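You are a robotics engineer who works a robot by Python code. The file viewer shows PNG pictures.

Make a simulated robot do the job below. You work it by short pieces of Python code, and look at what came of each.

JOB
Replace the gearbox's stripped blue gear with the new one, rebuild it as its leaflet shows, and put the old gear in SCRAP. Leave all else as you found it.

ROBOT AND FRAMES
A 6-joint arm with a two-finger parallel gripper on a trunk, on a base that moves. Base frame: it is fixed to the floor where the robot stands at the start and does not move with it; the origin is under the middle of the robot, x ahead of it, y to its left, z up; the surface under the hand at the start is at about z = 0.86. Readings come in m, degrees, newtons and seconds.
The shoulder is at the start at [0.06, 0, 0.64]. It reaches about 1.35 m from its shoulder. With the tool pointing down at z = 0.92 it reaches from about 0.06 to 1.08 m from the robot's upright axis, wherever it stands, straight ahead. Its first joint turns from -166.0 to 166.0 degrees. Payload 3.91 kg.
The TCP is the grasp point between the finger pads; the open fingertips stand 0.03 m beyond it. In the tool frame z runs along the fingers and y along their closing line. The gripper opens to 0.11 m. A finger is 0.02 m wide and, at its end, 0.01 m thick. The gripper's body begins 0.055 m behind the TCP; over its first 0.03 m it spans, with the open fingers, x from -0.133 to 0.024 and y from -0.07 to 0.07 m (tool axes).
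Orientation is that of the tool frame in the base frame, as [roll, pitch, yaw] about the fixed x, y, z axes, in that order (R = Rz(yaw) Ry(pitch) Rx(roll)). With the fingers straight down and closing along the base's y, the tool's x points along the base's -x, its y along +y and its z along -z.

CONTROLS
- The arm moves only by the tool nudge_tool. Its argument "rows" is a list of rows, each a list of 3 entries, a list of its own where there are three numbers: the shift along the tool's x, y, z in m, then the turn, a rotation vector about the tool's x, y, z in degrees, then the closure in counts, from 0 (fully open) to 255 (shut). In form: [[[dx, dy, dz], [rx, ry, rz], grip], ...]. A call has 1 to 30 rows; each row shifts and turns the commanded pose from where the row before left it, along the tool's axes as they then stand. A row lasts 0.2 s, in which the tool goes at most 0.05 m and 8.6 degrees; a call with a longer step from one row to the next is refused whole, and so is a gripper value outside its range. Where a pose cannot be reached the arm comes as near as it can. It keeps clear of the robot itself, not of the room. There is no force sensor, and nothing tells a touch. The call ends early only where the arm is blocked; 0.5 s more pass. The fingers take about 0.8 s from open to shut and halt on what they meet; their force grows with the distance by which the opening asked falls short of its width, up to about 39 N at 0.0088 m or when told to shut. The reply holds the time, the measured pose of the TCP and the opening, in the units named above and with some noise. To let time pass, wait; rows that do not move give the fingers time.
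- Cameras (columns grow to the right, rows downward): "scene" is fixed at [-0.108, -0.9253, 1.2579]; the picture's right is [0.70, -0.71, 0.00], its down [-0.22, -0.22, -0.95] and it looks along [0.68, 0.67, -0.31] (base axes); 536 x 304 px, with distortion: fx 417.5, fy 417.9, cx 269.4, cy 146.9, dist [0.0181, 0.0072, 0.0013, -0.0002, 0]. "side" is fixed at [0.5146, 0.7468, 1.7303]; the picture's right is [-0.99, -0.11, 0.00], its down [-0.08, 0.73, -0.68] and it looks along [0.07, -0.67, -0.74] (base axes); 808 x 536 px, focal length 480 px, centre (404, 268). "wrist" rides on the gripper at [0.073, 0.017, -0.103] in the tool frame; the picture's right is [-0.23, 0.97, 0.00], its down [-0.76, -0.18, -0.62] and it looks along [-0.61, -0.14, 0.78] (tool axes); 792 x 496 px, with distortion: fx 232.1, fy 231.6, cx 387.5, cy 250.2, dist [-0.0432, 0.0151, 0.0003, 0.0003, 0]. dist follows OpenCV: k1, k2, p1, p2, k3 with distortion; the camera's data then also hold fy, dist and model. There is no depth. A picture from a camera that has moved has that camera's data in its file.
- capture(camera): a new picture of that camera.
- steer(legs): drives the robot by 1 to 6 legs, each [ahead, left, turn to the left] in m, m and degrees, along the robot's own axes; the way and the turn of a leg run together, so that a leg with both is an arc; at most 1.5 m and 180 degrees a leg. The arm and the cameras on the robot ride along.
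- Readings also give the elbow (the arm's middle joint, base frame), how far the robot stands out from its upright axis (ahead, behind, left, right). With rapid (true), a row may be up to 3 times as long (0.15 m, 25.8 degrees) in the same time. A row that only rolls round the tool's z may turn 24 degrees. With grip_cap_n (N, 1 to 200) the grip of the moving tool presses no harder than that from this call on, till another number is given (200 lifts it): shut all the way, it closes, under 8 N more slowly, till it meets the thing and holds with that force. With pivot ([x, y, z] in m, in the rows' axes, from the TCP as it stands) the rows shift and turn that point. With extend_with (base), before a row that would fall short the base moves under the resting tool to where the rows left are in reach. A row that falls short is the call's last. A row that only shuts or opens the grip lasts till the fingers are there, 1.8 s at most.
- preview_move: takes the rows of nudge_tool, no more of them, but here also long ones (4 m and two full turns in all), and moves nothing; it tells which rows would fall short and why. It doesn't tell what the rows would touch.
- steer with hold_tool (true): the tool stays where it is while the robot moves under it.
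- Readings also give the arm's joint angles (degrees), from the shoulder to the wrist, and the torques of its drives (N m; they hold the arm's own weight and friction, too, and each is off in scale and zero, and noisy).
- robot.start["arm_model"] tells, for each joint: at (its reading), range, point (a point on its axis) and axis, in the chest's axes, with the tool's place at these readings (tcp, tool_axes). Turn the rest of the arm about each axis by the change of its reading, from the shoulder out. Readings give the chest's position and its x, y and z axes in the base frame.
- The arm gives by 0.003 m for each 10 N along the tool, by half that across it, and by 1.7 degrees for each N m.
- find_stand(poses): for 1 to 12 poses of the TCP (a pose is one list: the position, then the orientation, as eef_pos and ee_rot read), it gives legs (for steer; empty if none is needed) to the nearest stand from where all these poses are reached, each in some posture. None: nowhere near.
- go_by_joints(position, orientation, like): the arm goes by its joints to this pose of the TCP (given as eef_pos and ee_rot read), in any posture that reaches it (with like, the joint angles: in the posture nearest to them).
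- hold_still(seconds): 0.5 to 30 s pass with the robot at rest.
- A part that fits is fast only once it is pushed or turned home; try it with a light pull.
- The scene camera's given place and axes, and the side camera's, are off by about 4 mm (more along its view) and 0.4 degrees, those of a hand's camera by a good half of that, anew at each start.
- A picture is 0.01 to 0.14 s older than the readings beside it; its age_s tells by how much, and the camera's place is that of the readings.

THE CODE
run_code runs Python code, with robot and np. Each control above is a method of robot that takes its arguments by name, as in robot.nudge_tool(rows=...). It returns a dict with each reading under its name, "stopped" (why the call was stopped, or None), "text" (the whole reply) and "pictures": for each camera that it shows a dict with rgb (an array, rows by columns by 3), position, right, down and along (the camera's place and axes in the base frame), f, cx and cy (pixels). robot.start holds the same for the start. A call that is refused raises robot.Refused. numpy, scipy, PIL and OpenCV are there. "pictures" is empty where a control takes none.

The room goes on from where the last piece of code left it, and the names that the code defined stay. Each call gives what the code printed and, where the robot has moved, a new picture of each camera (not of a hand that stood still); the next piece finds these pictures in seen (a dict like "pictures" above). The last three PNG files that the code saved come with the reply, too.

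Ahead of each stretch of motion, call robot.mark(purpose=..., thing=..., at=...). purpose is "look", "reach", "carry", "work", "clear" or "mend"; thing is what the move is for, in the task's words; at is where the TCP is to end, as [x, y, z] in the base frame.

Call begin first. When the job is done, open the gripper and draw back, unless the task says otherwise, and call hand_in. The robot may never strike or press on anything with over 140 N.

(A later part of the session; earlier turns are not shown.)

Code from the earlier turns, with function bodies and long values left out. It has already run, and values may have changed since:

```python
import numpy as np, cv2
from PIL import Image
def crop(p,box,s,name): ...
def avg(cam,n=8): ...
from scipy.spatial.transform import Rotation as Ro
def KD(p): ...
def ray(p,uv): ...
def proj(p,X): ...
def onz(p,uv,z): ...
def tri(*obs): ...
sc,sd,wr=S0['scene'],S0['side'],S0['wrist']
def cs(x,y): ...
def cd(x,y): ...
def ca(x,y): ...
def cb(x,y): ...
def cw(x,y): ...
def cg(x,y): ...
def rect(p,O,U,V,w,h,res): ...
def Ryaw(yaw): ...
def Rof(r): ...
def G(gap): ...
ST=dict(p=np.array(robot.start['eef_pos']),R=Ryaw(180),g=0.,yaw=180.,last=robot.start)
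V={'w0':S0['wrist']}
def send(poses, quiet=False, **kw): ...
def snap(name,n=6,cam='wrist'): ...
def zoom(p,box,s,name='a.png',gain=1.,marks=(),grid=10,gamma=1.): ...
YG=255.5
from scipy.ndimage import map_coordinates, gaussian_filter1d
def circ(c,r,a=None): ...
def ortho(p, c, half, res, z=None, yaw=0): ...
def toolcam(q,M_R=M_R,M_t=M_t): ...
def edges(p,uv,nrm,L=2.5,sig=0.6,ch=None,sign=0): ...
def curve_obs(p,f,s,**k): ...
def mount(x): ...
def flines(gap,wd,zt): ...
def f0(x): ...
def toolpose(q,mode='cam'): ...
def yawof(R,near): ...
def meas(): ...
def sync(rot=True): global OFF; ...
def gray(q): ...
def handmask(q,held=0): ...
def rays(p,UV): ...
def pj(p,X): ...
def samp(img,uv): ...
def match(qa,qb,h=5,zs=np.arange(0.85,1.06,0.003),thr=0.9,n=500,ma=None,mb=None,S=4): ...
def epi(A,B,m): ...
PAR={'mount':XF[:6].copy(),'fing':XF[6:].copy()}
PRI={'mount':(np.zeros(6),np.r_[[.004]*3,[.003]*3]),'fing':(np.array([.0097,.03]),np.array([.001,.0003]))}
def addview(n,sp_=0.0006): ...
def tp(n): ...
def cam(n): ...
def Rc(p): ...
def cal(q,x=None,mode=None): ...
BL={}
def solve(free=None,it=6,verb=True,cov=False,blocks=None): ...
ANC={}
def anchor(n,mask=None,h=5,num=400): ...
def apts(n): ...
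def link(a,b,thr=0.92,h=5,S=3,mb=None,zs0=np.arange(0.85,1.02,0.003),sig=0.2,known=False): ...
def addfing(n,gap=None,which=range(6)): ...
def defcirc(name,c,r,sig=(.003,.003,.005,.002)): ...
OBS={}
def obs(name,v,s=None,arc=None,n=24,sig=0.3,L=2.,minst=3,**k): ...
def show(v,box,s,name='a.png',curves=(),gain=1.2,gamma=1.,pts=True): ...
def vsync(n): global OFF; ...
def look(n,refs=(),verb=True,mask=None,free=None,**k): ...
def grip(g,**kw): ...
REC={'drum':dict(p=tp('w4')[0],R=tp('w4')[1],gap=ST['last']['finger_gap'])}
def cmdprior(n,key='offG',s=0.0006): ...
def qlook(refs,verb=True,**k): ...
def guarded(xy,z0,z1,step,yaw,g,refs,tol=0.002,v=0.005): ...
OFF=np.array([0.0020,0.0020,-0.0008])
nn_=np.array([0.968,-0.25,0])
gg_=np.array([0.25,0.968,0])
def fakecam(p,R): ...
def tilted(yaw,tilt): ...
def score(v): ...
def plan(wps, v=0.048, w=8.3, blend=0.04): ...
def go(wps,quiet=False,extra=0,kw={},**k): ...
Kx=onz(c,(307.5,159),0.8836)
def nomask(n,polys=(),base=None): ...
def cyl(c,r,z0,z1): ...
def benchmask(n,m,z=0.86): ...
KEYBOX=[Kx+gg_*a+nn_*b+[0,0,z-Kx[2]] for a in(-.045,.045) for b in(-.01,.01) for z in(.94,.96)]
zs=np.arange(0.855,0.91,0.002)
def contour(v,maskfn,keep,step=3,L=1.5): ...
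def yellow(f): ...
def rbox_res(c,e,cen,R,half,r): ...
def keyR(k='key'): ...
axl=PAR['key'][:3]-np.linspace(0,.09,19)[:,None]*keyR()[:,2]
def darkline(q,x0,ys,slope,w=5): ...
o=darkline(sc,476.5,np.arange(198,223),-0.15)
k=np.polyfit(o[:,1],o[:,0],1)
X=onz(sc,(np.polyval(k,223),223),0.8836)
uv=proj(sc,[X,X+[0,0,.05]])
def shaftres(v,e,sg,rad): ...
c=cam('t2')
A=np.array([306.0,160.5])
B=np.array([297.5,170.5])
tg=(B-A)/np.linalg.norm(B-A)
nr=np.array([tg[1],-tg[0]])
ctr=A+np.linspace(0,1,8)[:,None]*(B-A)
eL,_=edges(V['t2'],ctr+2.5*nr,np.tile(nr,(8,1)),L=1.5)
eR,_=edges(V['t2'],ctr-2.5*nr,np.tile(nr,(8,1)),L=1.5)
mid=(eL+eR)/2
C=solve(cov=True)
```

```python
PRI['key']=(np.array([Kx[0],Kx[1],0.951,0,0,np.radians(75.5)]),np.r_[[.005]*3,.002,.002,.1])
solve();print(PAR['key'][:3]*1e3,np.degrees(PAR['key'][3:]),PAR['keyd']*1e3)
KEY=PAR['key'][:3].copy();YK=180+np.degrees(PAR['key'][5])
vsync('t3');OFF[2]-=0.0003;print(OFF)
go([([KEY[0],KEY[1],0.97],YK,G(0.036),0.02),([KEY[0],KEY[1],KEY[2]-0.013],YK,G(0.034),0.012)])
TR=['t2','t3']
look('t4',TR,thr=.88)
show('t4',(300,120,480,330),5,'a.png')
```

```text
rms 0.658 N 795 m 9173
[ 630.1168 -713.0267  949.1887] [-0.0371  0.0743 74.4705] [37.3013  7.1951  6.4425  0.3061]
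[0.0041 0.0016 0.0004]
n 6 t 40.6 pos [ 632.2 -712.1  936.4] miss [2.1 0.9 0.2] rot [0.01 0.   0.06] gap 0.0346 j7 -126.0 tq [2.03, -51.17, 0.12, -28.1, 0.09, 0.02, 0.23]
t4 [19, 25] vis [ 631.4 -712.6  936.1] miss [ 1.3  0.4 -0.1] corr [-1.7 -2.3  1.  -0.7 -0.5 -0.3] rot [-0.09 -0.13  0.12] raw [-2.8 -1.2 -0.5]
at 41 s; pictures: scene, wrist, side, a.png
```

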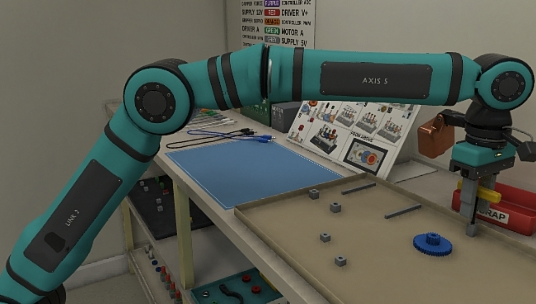

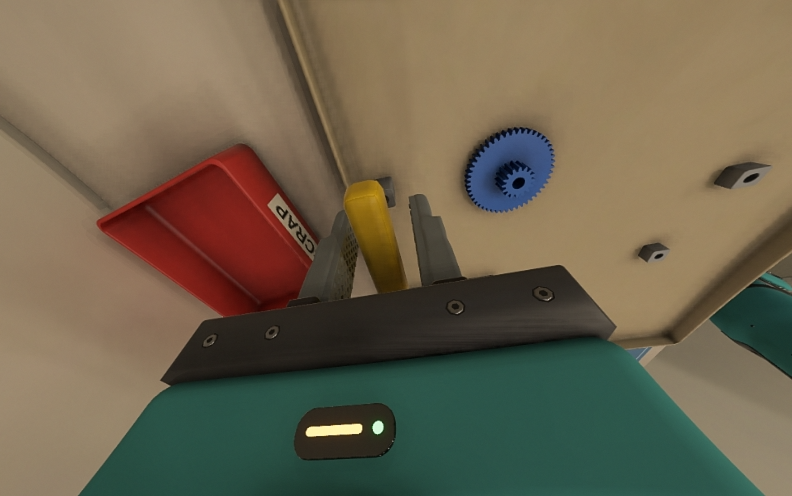

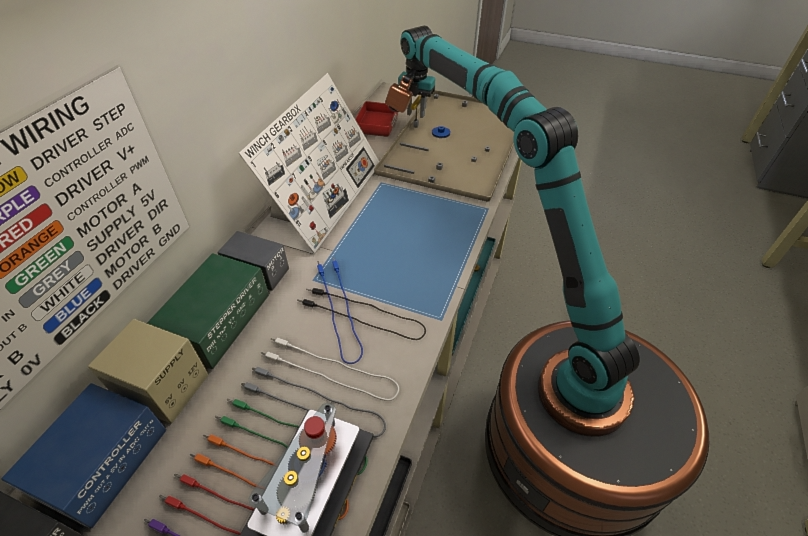

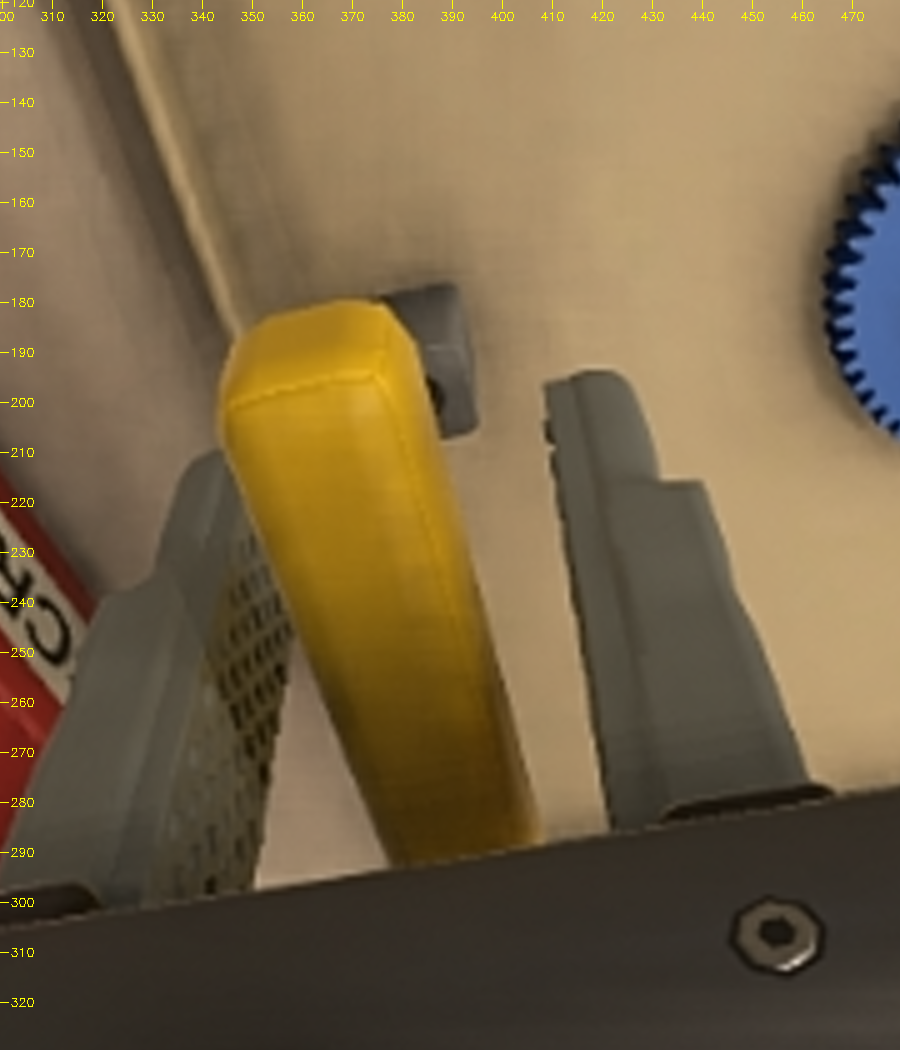

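```python
anchor('t4',mask=benchmask('t4',nomask('t4',[KEYBOX])),num=250)
for a,b in(('t2','t4'),('t3','t4'),('t4','t3'),('t4','t2')): print(a,b,link(a,b,zs0=zs,thr=.9))
cmdprior('t4','offT',0.001)
def yellow(f): return (f[...,2]<0.36*f[...,0])&(f[...,1]>0.55*f[...,0])&(f[...,0]>50)
def chroma(q):
    f=q['f32'];t=dict(q);t['f32']=np.repeat(((f[...,0]+f[...,1])/2-f[...,2]*1.6)[...,None],3,2);return t
def contour(v,maskfn,keep,step=2,L=2,pre=None):
    q=V[v];m=maskfn(q['f32']).astype(np.uint8);m=cv2.morphologyEx(m,cv2.MORPH_OPEN,np.ones((3,3)))
    cs=max(cv2.findContours(m,cv2.RETR_EXTERNAL,cv2.CHAIN_APPROX_NONE)[0],key=cv2.contourArea)[:,0].astype(float)
    sm=gaussian_filter1d(cs,2,axis=0,mode='wrap');tg=np.roll(sm,-1,0)-np.roll(sm,1,0);tg/=np.linalg.norm(tg,axis=1)[:,None];nr=np.c_[tg[:,1],-tg[:,0]]
    e,st=edges(pre(q) if pre else q,sm[::step],nr[::step],L=L);ok=(st>3)&keep(e);return e[ok]
for v in('t2','t3','t4'):
    hm_=cv2.erode(handmask(V[v]),np.ones((3,3)))
    kp=(lambda e:hm_[e[:,1].astype(int),e[:,0].astype(int)]>0) if v!='t4' else (lambda e:(e[:,1]<275)&~((e[:,0]<365)&(e[:,1]>208)&(e[:,1]<250)))
    e=contour(v,yellow,kp,pre=chroma);OBS['key',v]=e
    BL['key',v]=(['mount','v:'+v,'key','keyd'],(lambda v,e:lambda:rbox_res(cam(v),e,PAR['key'][:3],keyR(),PAR['keyd'][:3],PAR['keyd'][3])/0.5)(v,e),None)
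PAR['keyd'][:]=[.04,.007,.007,.003]
C=solve(cov=True,it=8)
print(PAR['key'][:3]*1e3,np.degrees(PAR['key'][3:]),PAR['keyd']*1e3,[np.std(BL['key',v][1]()) for v in('t2','t3','t4')],BL['keysh'][1]())
p,R=tp('t4');print(p,'key in tool',R.T@(PAR['key'][:3]-p)*1e3,R.T@keyR())
for k in('mount','v:t1','v:t2','v:t3','v:t4','offT'):print(k,np.round(PAR[k]*1e3,2))
axl=PAR['key'][:3]-np.linspace(0,.09,19)[:,None]*keyR()[:,2]
Image.fromarray(np.hstack([show('t2',(245,125,330,245),7,None,[axl]),show('t3',(345,130,415,250),7,None,[axl]),show('t4',(335,170,415,290),7,None,[axl])])).save('a.png')
```

```text
t2 t4 20
t3 t4 47
t4 t3 63
t4 t2 28
rms 0.653 N 883 m 9744
[ 630.483  -712.9111  948.8206] [ 0.0062 -0.0081 74.7113] [37.5036  7.5478  8.6189  5.1807] [np.float64(0.3398499436911503), np.float64(0.3610213140400633), np.float64(0.8548810900863634)] [-0.5316 -0.1822  0.5544 -0.042   0.0228  0.0844  0.5194  0.4457]
[ 0.6316 -0.7125  0.936 ] key in tool [  0.7298   0.9832 -12.8269] [[-1.      0.0026  0.0009]
 [ 0.0026  1.     -0.0005]
 [-0.0009 -0.0005 -1.    ]]
mount [-1.06  2.71  0.76 -2.05  2.22  4.81]
v:t1 [ 0.41 -0.02 -0.24 -0.14  0.15  0.34]
v:t2 [ 1.47 -1.14 -0.41  0.67 -0.4  -0.21]
v:t3 [-1.01  1.17  0.16  0.03  0.64  0.28]
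v:t4 [-1.01 -0.27  0.57 -0.55 -0.4  -0.36]
offT [-2.86 -1.58 -0.38]
at 41 s; pictures: a.png
```

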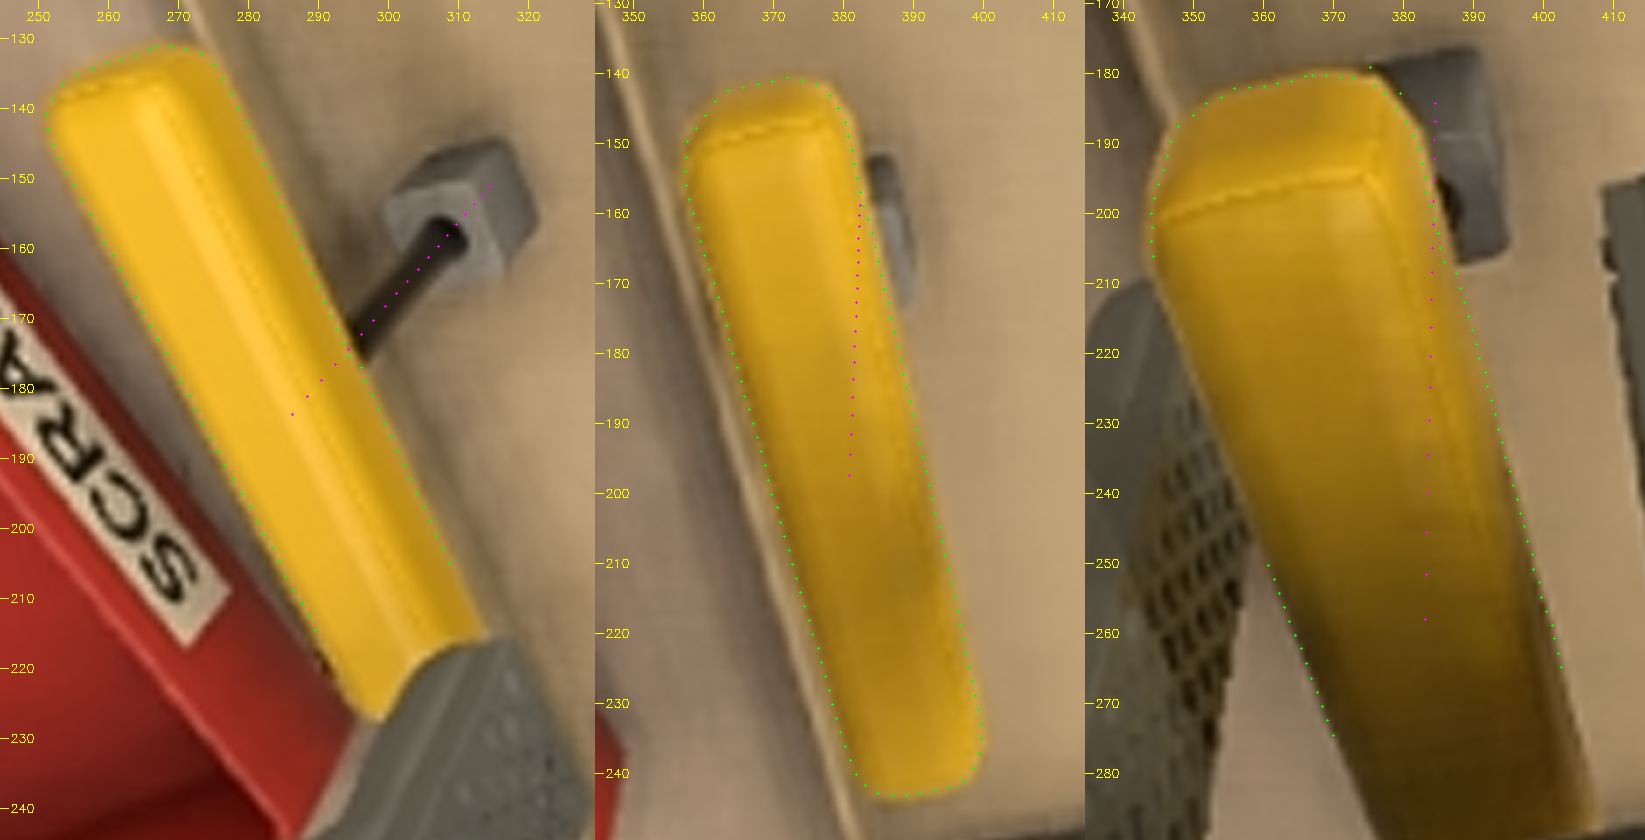

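```python
KEY=PAR['key'][:3].copy();YK=180+np.degrees(PAR['key'][5]);vsync('t4')
go([([KEY[0],KEY[1],0.936],YK,G(0.024))])
TR=['t3','t4'];look('t5',TR)
p,R=tp('t5');print('key in tool',R.T@(KEY-p)*1e3)
grip(255)
look('t6',TR);p,R=tp('t6');print('key in tool',R.T@(KEY-p)*1e3);REC['key']=dict(p=p,R=R,cmd=ST['p'].copy(),gap=ST['last']['finger_gap'])
robot.mark(purpose='carry',thing='T-handle hex key',at=[0.68,0.385,1.07])
go([([KEY[0],KEY[1],0.965],YK,255,0.012),([KEY[0],KEY[1],0.99],YK,255,0.02)])
look('t7',TR)
Image.fromarray(np.hstack([show(k,(345,160,415,260),10,None,gain=1.4) for k in('t6','t7')])).save('a.png')
sk=avg('scene',8);zoom(sk,(450,130,520,242),9,'b.png',gain=1.5)
```

```text
n 1 t 41.3 pos [ 630.8 -713.8  936.4] miss [ 0.3 -0.9  0.4] rot [ 0.05  0.06 -0.1 ] gap 0.0246 j7 -126.1 tq [1.38, -52.02, 0.3, -28.45, -0.05, -0.04, 0.39]
t5 [45, 65] vis [ 630.7 -713.   936.1] miss [ 0.2 -0.1  0.1] corr [-0.  -0.7 -0.7 -0.   0.8 -0.3] rot [ 0.05  0.02 -0.14] raw [-2.3 -1.1 -0.5]
key in tool [ -0.0213   0.2637 -12.7339]
grip 255 gap 0.0151 t 41.9 [0.6301, -0.7135, 0.9367] [1.18, -50.33, 0.26, -27.15, -0.03, -0.13, 0.2]
t6 [45, 66] vis [ 631.  -713.2  935.9] miss [ 0.5 -0.3 -0.1] corr [-0.1 -0.7 -0.8 -0.   0.8 -0.2] rot [ 0.12  0.1  -0.14] raw [-2.1 -1.3 -0.7]
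key in tool [ -0.1578   0.563  -12.9224]
n 5 t 43.5 pos [ 631.4 -713.   989.9] miss [ 1.  -0.1 -0.1] rot [ 0.23  0.07 -0.04] gap 0.0151 j7 -126.1 tq [1.82, -51.75, -0.68, -28.97, 0.07, 0.05, 0.34]
t7 [47, 60] vis [ 630.5 -713.   990. ] miss [-0.  -0.1  0. ] corr [-1.8  0.2 -1.6 -1.   0.1  0.1] rot [ 0.12  0.08 -0.13] raw [-2.6 -1.1 -0.5]
at 43 s; pictures: scene, wrist, side, a.png, b.png
```

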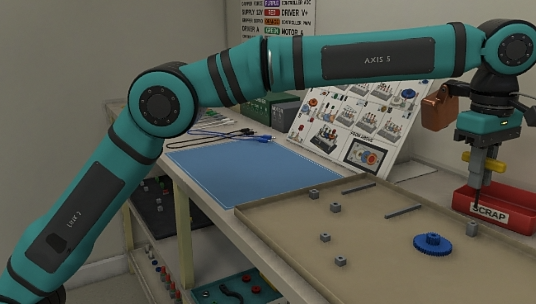

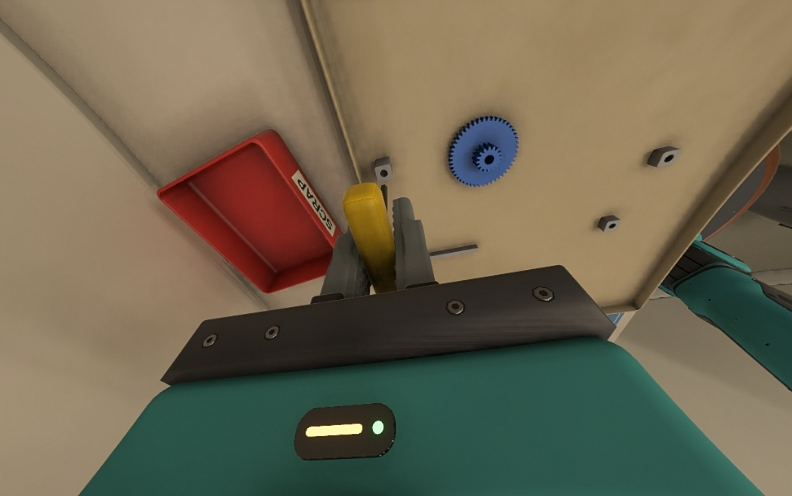

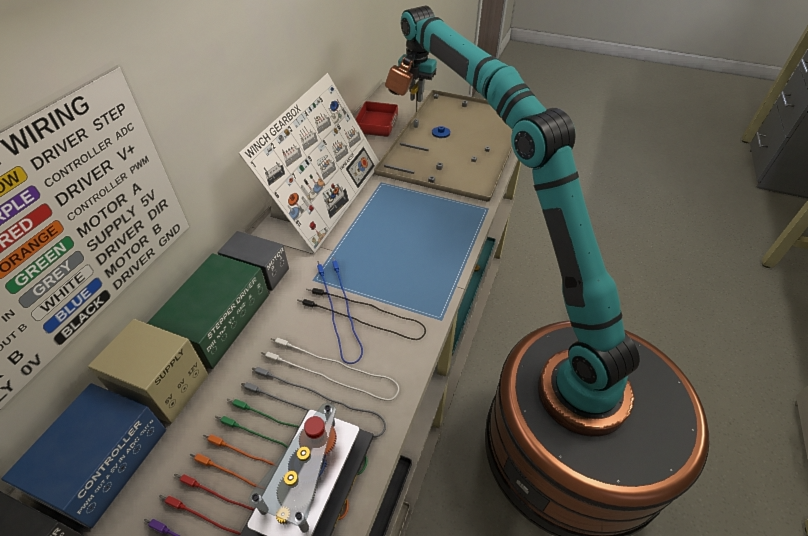

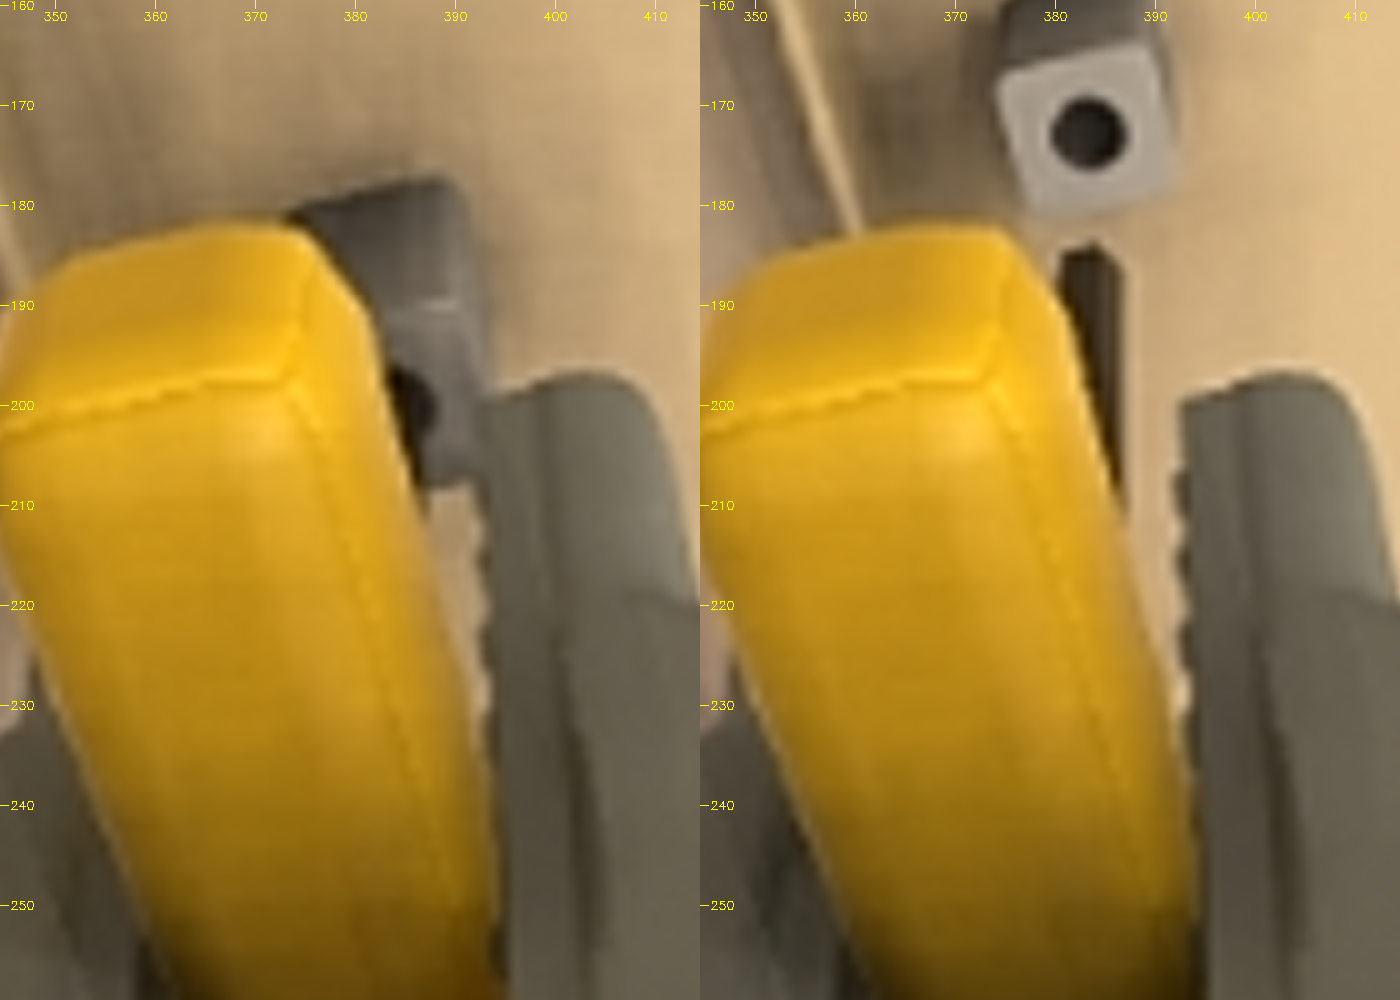

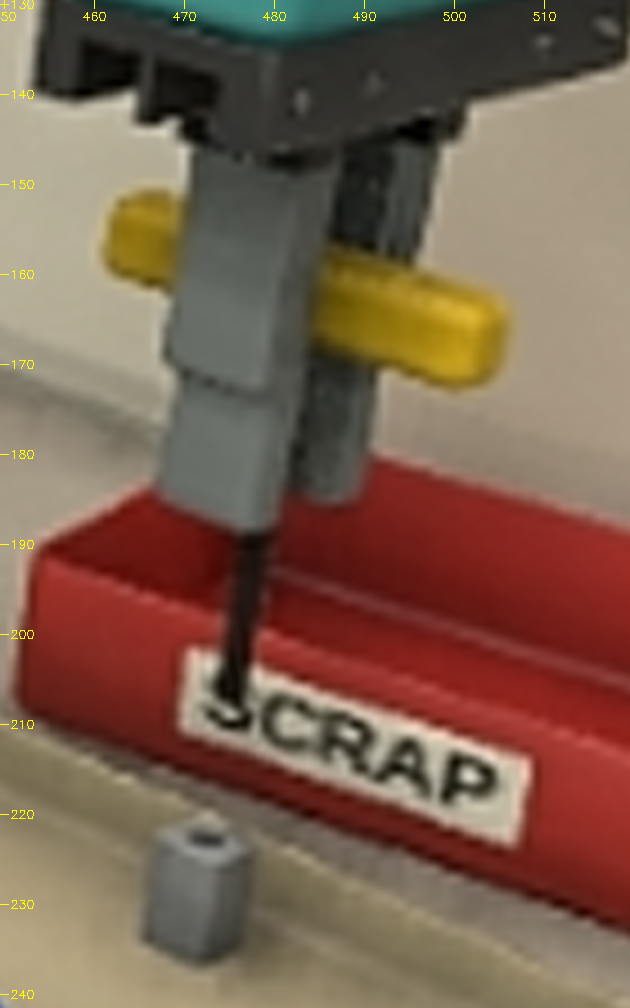

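```python
def tcam(q):
    t=dict(q);mr,mt=mount(PAR['mount']);t['position']=mt;t['M']=mr;return t
q=snap('t7b',16);tc=tcam(q)
def hexpts(c,af,a0,n=8):
    v=circ(c,af/np.sqrt(3),np.radians(a0+60*np.arange(7)));return np.vstack([v[i]+(v[i+1]-v[i])*t for i in range(6) for t in np.arange(n)/n])
ims=[]
for a0 in(0,30):
    mk=[pj(tc,hexpts([0,0,z],0.005,a0)) for z in(0.073,)]+[pj(tc,np.array([circ([0,0,z],0.005/np.sqrt(3),np.radians(a0+60.*np.arange(6))) for z in np.linspace(.04,.073,12)]).reshape(-1,3))]
    ims.append(zoom(q,(374,178,394,215),28,None,gain=2.0,gamma=.7,marks=mk,grid=2))
ims.append(zoom(q,(374,178,394,215),28,None,gain=3.0,gamma=.8,grid=2))
Image.fromarray(np.hstack(ims)).save('a.png')
ys=np.arange(188,208.);e,_=edges(q,np.c_[np.full(len(ys),387.),ys],np.tile([1.,0],(len(ys),1)));print(e[:,0])
ys=np.arange(186,189.,.5);e,_=edges(q,np.c_[np.full(len(ys),380.3),ys],np.tile([1.,0],(len(ys),1)),L=1.2);print(e[:,0])
print(pj(tc,np.array([[0,0,z] for z in(.05,.06,.07,.073,.076)])))
defcirc('hK',[KEY[0],KEY[1],0.884],0.0033,sig=(.002,.002,.003,.001))
for it in range(2):
    obs('hK','t7',L=1.5);solve(free=['c:hK'],verb=False)
print(PAR['c:hK'],KEY)
```

```text
[386.8 386.8 386.8 386.8 386.8 386.8 386.8 386.8 386.8 386.7 386.8 386.7 386.7 386.7 386.7 384.6 384.6 384.8 387.  385.3]
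[380.6 380.5 380.4 380.1 380.  380.1]
[[383.0937 200.8717]
 [383.2589 194.7121]
 [383.4097 189.1051]
 [383.4523 187.5199]
 [383.4939 185.9763]]
[ 0.6308 -0.7127  0.8843  0.0033] [ 0.6305 -0.7129  0.9488]
at 43 s; pictures: a.png
```

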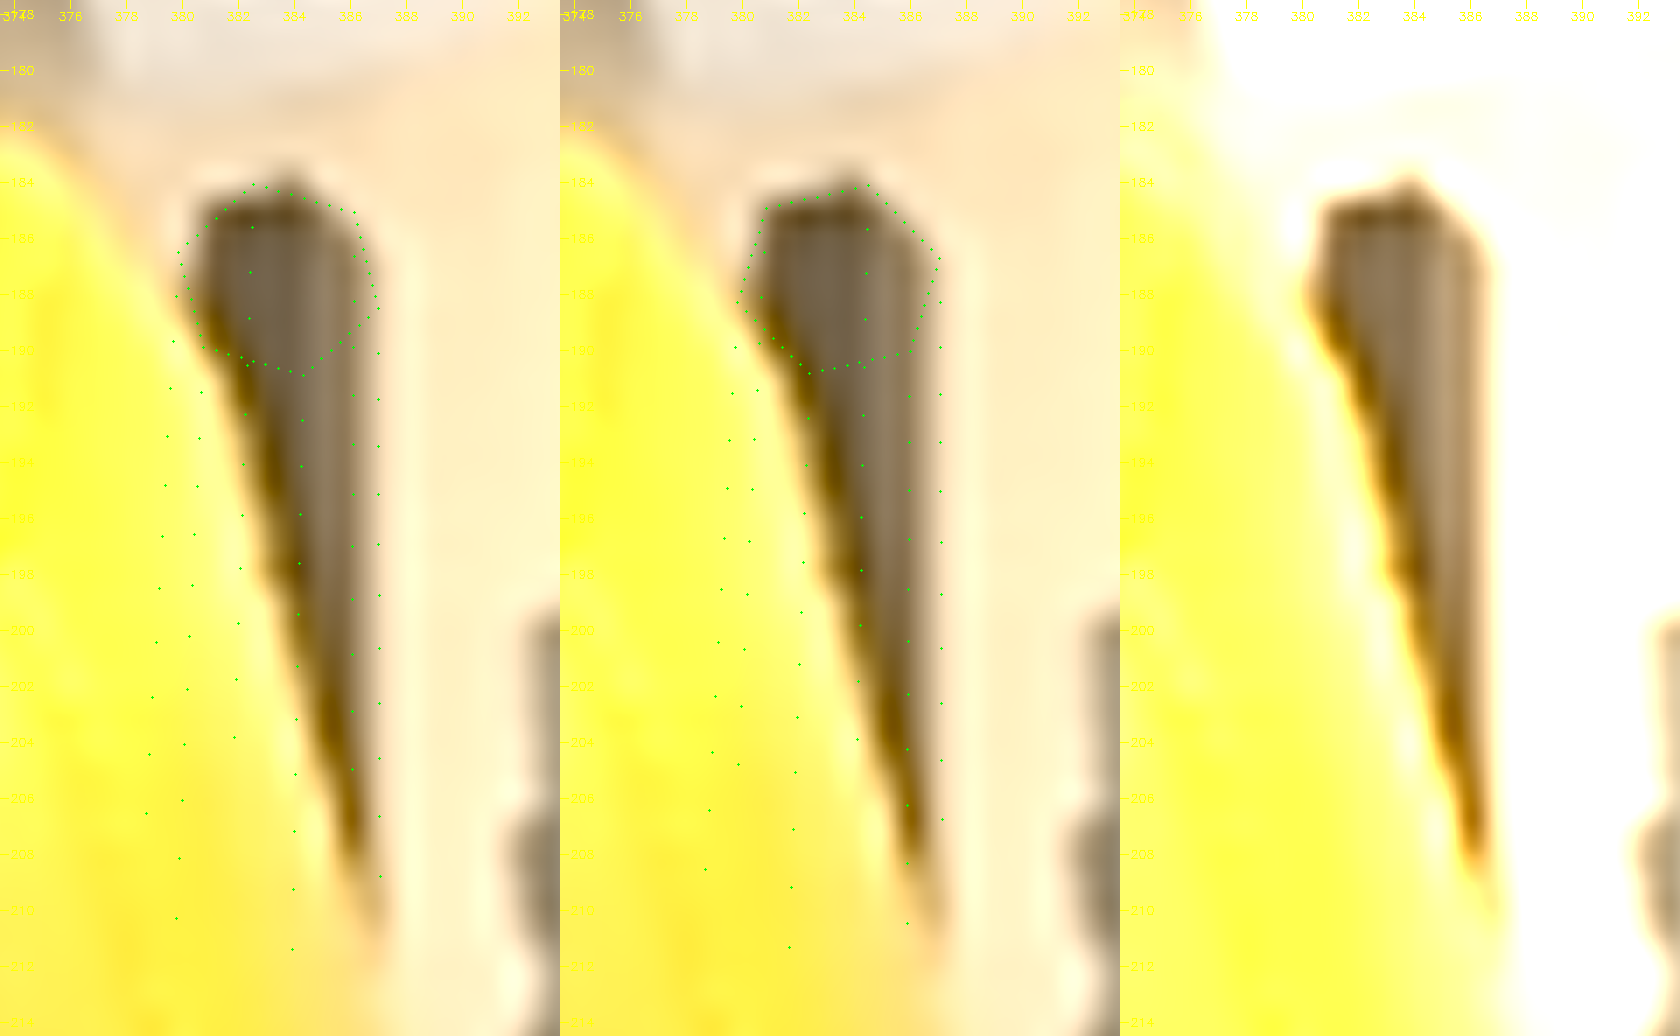

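```python
TIP=np.array([0,0,0.073])
def hexang(v,c,r0=0.0024,r1=0.0036):
    a=np.radians(np.arange(0,360,2.));rs=np.linspace(r0,r1,7)
    X=np.array([circ(c,r,a) for r in rs]);I=samp(gray(V[v]),pj(cam(v),X))
    h=(I*np.exp(6j*a)).mean(1)
    return np.round((np.degrees(np.angle(-h))/6)%60,0),np.round(np.abs(h),1),np.round(I.mean(1))
def oview(v,c,half=0.008,res=0.00004,gain=3,gamma=.8,yaw=0,curves=()):
    im=(np.clip(ortho(cam(v),c,half,res,yaw=yaw)*gain/255,0,1)**gamma*255).astype(np.uint8).copy()
    ex=np.array([np.cos(np.radians(yaw)),np.sin(np.radians(yaw)),0]);ey=np.array([-ex[1],ex[0],0])
    for X in curves:
        d=np.array(X)-c
        for u,w in zip((half-d@ey)/res,(half-d@ex)/res): cv2.circle(im,(int(u),int(w)),1,(0,255,0),-1)
    cv2.putText(im,v,(4,16),0,.5,(255,0,0),1);return im
cC=PAR['c:sC'][:3];print(cC)
for v in('w2','w3','w4','w5','v15'): print(v,*hexang(v,cC))
Image.fromarray(np.hstack([oview(v,cC) for v in('w2','w3','w4','w5')])).save('a.png')
```

```text
[0.68   0.3852 0.9785]
w2 [ 6.  8. 10. 11. 11.  9. 32.] [1.5 1.4 1.1 0.8 0.5 0.3 0. ] [28. 25. 25. 28. 34. 41. 46.]
w3 [ 5. 60. 59.  0.  3. 25. 28.] [0.7 0.5 0.6 0.7 0.3 0.2 0.4] [27. 23. 23. 28. 36. 46. 52.]
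w4 [55. 56. 58. 16. 16.  8.  5.] [0.5 0.6 0.3 0.1 0.2 0.2 0.1] [26. 22. 22. 26. 36. 45. 52.]
w5 [19. 60. 56. 57. 58. 59.  2.] [0.4 0.2 0.7 0.8 0.6 0.3 0.3] [29. 25. 25. 31. 39. 47. 52.]
v15 [53. 55.  6. 22. 20. 12. 10.] [1.1 1.1 0.1 0.9 0.9 0.6 0.4] [28. 24. 23. 27. 35. 45. 51.]
at 43 s; pictures: a.png
```

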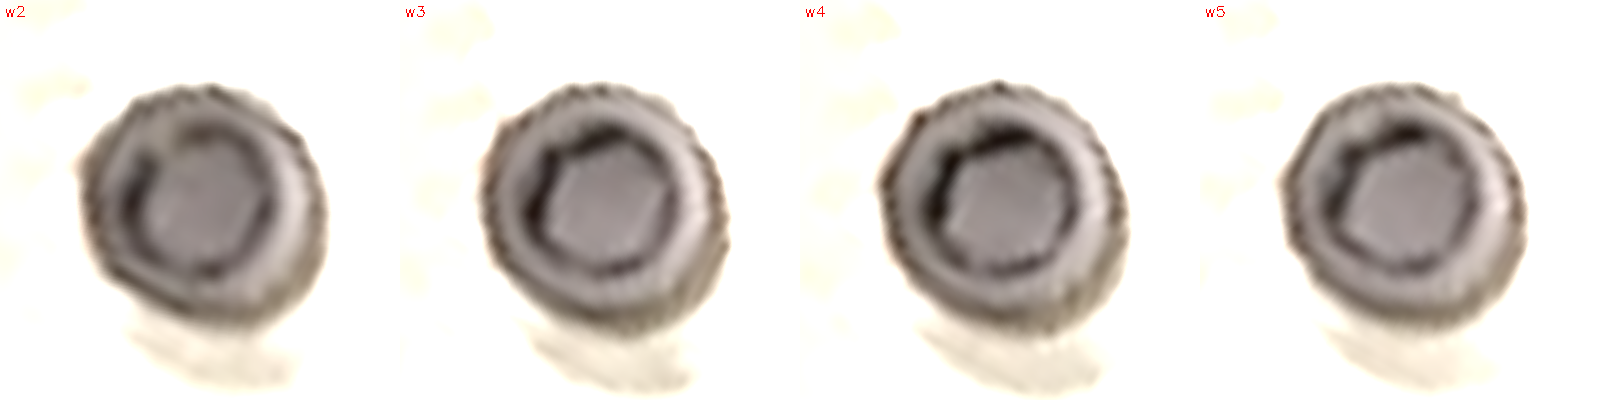

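```python
vs=['w3','w4','w5','v13','v14','v15','v16','v17','v18']
ims=[]
for dz in(0,-.002,-.004):
    c=cC+[0,0,dz];A=np.mean([(lambda o:o/o[150:250,150:250].mean())(ortho(cam(v),c,0.008,0.00004)) for v in vs],0)
    im=(np.clip((A-0.4)/1.4,0,1)*255).astype(np.uint8).copy();ims.append(im)
im2=[]
for im in ims:
    im=im.copy();d=hexpts([0,0,0],0.0054,45.5)
    for u,w in zip((0.008-d[:,1])/0.00004,(0.008-d[:,0])/0.00004): cv2.circle(im,(int(u),int(w)),1,(0,255,0),-1)
    im2.append(im)
Image.fromarray(np.vstack([np.hstack(ims),np.hstack(im2)])).save('a.png')
```

```text
at 43 s; pictures: a.png
```

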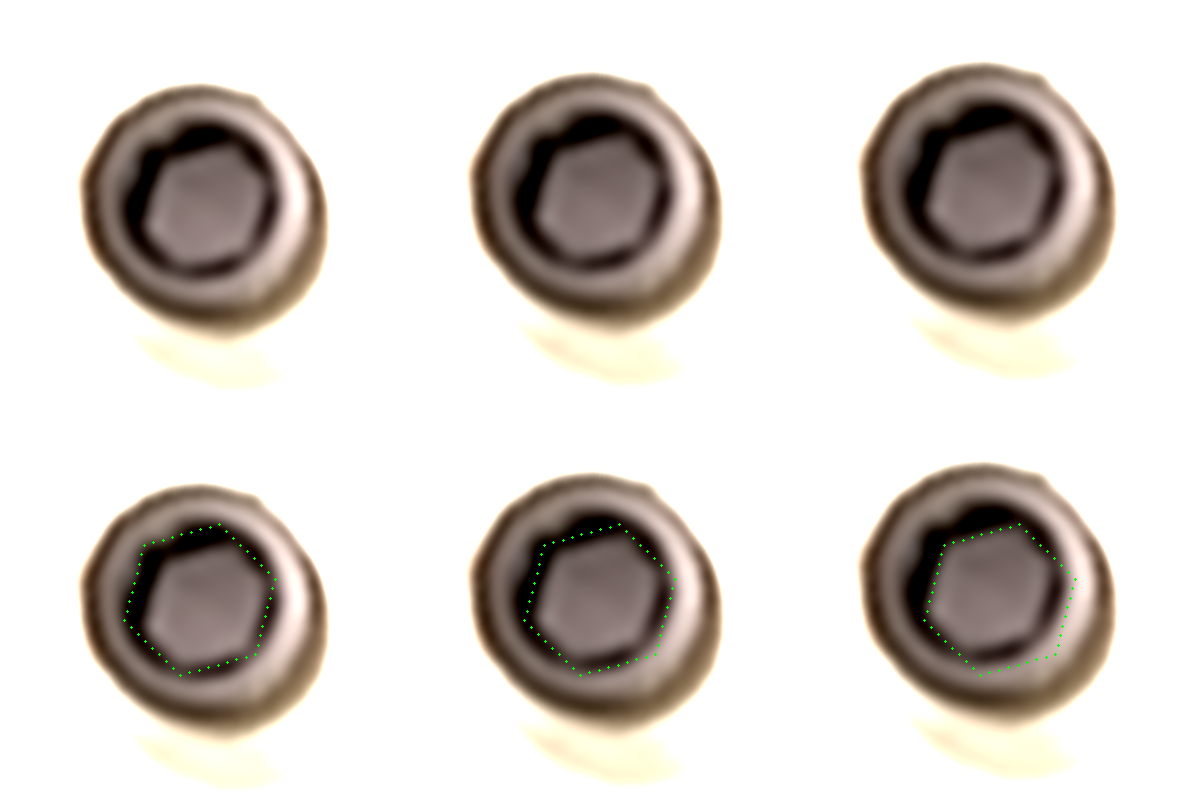

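```python
GC=np.array([0.7015,0.4645,0])
def ongb(X,m=0.006): 
    d=X-GC;return (np.abs(d@nn_)<0.068+m)&(d@gg_>-0.125-m)&(d@gg_<0.135+m)
for a in('w1b','w2'):
    X=apts(a);bad=ongb(X);ANC[a]['seen'][bad]=-1;print(a,(ANC[a]['seen']>0).sum())
def gbmask(n,extra=()):
    B=[GC+gg_*a+nn_*b+[0,0,z] for a in(-.125,.135) for b in(-.068,.068) for z in(.86,.875)]+[GC+gg_*a+nn_*b+[0,0,z] for a in(-.105,.11) for b in(-.055,.055) for z in(.92,1.0)]
    return nomask(n,[B]+list(extra))
def keymask(m):
    cv2.fillConvexPoly(m,np.array([[338,185],[380,175],[392,180],[400,300],[360,300]]),0);return m
SC=np.array([0.6816,0.3848,0.9785])
OFF=np.array([0.0021,0.0018,-0.0003])
go([([0.63,-0.66,1.08],250,255),([0.66,0.2,1.115],85,255),([SC[0],SC[1],1.085],75.3,255)],blend=0.1)
q=snap('k1',8);addview('k1')
show('k1',(300,80,480,300),5,'a.png',['sC','sA','sB','b1','b2'])
```

```text
w1b 102
w2 117
n 27 t 50.1 pos [ 682.3  387.7 1084.4] miss [ 0.7  2.9 -0.6] rot [ 0.25  0.18 -0.11] gap 0.0151 j7 136.6 tq [1.65, -36.39, -0.49, -28.27, -0.15, -0.04, 0.26]
at 50 s; pictures: scene, wrist, side, a.png
```

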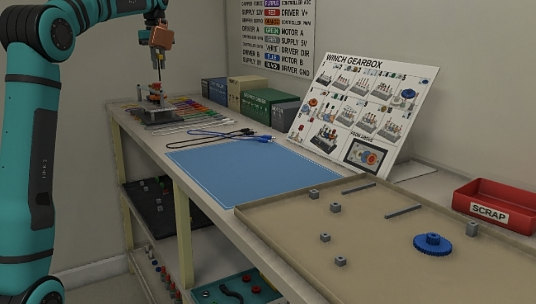

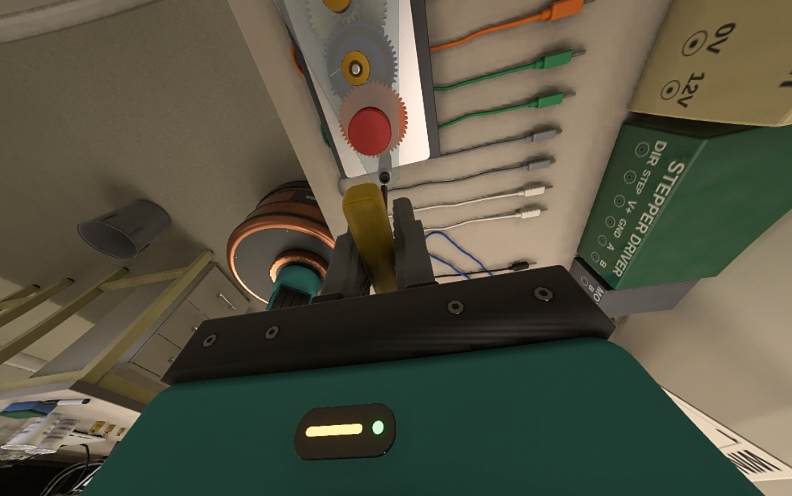

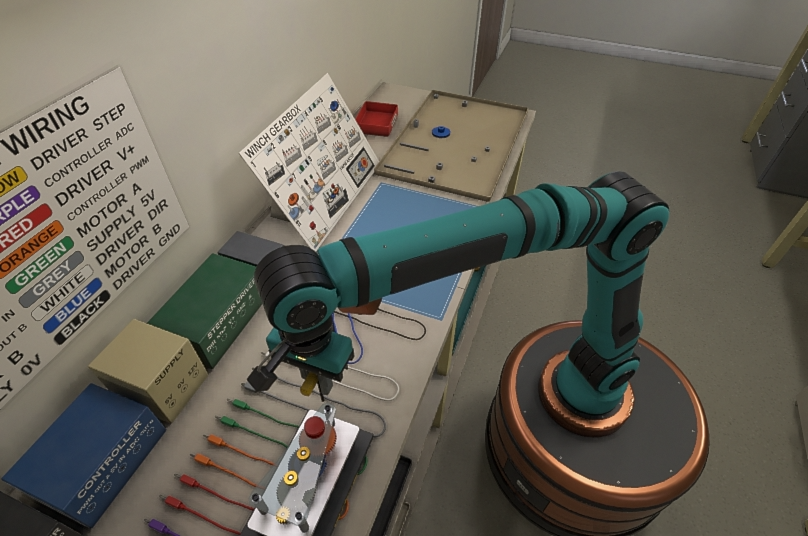

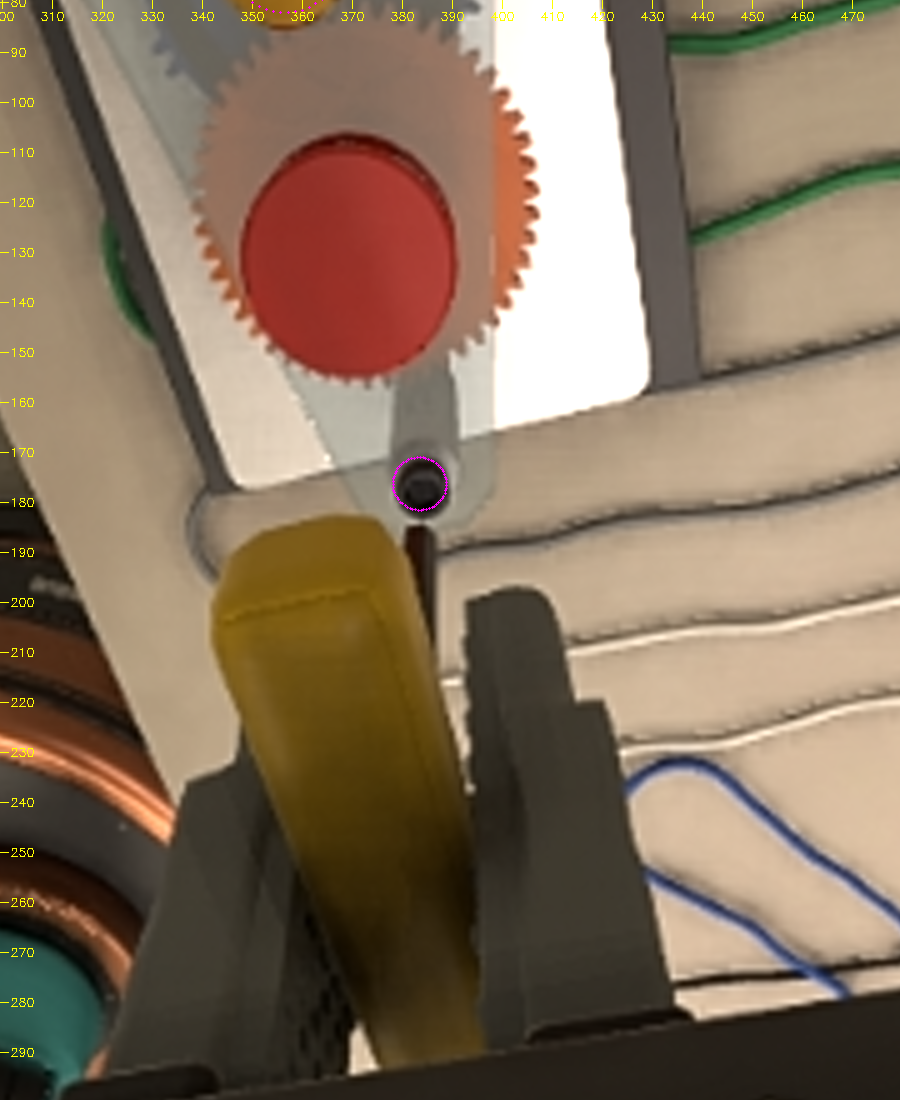

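```python
ZN=np.array([0,0,1.])
def link(a,b,thr=0.92,h=5,S=3,mb=None,zs0=np.arange(0.855,0.97,0.003),sig=0.2,known=False):
    A,B=cam(a),cam(b);ga,gb=gray(V[a]),gray(V[b]);an=ANC[a]
    mb=cv2.erode((V[b]['mask'] if 'mask' in V[b] else handmask(V[b])) if mb is None else mb,np.ones((2*h+1,)*2))
    t=np.arange(-h,h+1);gx=np.stack(np.meshgrid(t,t),-1).astype(float);t2=np.arange(-h-S,h+S+1);gx2=np.stack(np.meshgrid(t2,t2),-1).astype(float)
    idx,uv=[],[];o0=A['position']
    for i,u in enumerate(an['U']):
        if an['seen'][i]<0 or (known and not an['seen'][i]): continue
        zs=PAR['z:'+a][i:i+1] if an['seen'][i] else zs0
        T=samp(ga,u+gx);d=rays(A,(u+gx2).reshape(-1,2)).reshape(len(t2),len(t2),3);dc=d[h+S,h+S]
        X0=o0+dc*((zs-o0[2])/dc[2])[:,None]
        N=np.where(((X0[:,2]>0.872)&(X0@nn_>0.765)&(X0@gg_>0.12))[:,None],nn_,ZN)
        c=pj(B,X0);Y=(X0-B['position'])@B['M'];ok=(c[:,0]>12)&(c[:,0]<780)&(c[:,1]>12)&(c[:,1]<484)&(Y[:,2]>0.3*np.linalg.norm(Y,axis=1))
        best=(-1,)
        for k in np.where(ok)[0]:
            if not mb[int(c[k,1]),int(c[k,0])]: continue
            W=samp(gb,np.clip(pj(B,o0+d*(((X0[k]-o0)@N[k])/(d@N[k]))[...,None]),-50,900))
            R_=cv2.matchTemplate(W,T,cv2.TM_CCOEFF_NORMED);j=np.unravel_index(R_.argmax(),R_.shape);s_=R_[j]-0.004*np.hypot(j[0]-S,j[1]-S)
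            if s_>best[0]: best=(s_,k,j)
        if best[0]<thr-0.1: continue
        _,k,j=best;o=np.array([j[1]-S,j[0]-S],float)
        def warp(o):
            d=rays(A,(u+o+gx).reshape(-1,2)).reshape(len(t),len(t),3);return pj(B,o0+d*(((X0[k]-o0)@N[k])/(d@N[k]))[...,None])
        Tn=(T-T.mean())/T.std();gy_,gx_=np.gradient(Tn);Ji=np.linalg.pinv(np.c_[gx_.ravel(),gy_.ravel()])
        for it in range(7):
            w=samp(gb,warp(o));w=(w-w.mean())/(w.std()+1e-6);o-=0.8*Ji@(w-Tn).ravel()
        if (w*Tn).mean()>thr and np.abs(o).max()<S+1:
            idx.append(i);uv.append(warp(o)[h,h])
            if not an['seen'][i]: PAR['z:'+a][i]=zs[k]
            if not known: an['seen'][i]+=1
    idx=np.array(idx,int);uv=np.array(uv)
    if len(idx):
        BL['m',a,b]=(['mount','v:'+a,'v:'+b,'z:'+a],lambda:((pj(cam(b),apts(a)[idx])-uv)/sig).ravel(),('z:'+a,np.repeat(idx,2)));MO[a,b]=(idx,uv)
    return len(idx)
MO={}
V['k1']['mask']=keymask(gbmask('k1'))
print(link('w1b','k1',sig=.35,S=4),link('w2','k1',sig=.35,S=4))
anchor('k1',mask=benchmask('k1',V['k1']['mask'].copy()))
for b in('w1b','w2','w6','w3'): print(link('k1',b,sig=.35,S=4,mb=gbmask(b)))
cmdprior('k1',s=0.0015)
C=solve(cov=True)
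for k in('mount','v:k1','v:w1b','v:w2','v:w3','c:sC','c:b2','c:b1','offG'):print(k,np.round(PAR[k]*1e3,2),np.round(C[k]*1e3,2))
def showm(b,name='a.png'):
    im=V[b]['rgb'].copy();im=cv2.resize(im,None,fx=2,fy=2)
    for (a,bb),(idx,uv) in MO.items():
        if bb==b:
            r=pj(cam(b),apts(a)[idx])-uv
            for u,e in zip(uv,r): cv2.circle(im,tuple((u*2).astype(int)),3,(0,255,0),1);cv2.line(im,tuple((u*2).astype(int)),tuple((u*2+e*30).astype(int)),(255,0,0),1)
    Image.fromarray(im[:640]).save(name)
showm('k1');showm('w1b','b.png')
```

```text
51 32
66
40
55
30
rms 0.639 N 1032 m 11124
mount [-2.13  2.77  0.45 -2.04  2.06  4.79] [0.55 0.66 0.81 0.08 0.11 0.31]
v:k1 [-0.35 -1.63  1.05  1.94  0.65 -0.41] [1.08 1.   0.81 0.29 0.35 0.33]
v:w1b [-0.85 -1.55 -0.65 -0.02  0.08 -1.01] [0.3  0.32 0.27 0.14 0.14 0.23]
v:w2 [-1.13  0.48  0.66  0.51 -0.56  0.43] [0.27 0.28 0.27 0.13 0.13 0.13]
v:w3 [ 0.48 -0.12 -1.46  0.8  -0.15  0.74] [0.31 0.33 0.28 0.13 0.13 0.16]
c:sC [679.77 385.15 979.01   4.83] [0.18 0.16 0.66 0.05]
c:b2 [700.87 464.27 981.16   9.75] [0.2  0.33 0.57 0.05]
c:b1 [711.   502.49 981.15   9.78] [0.23 0.44 0.58 0.07]
offG [-1.76 -1.88  0.71] [0.31 0.33 0.37]
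at 50 s; pictures: a.png, b.png
```

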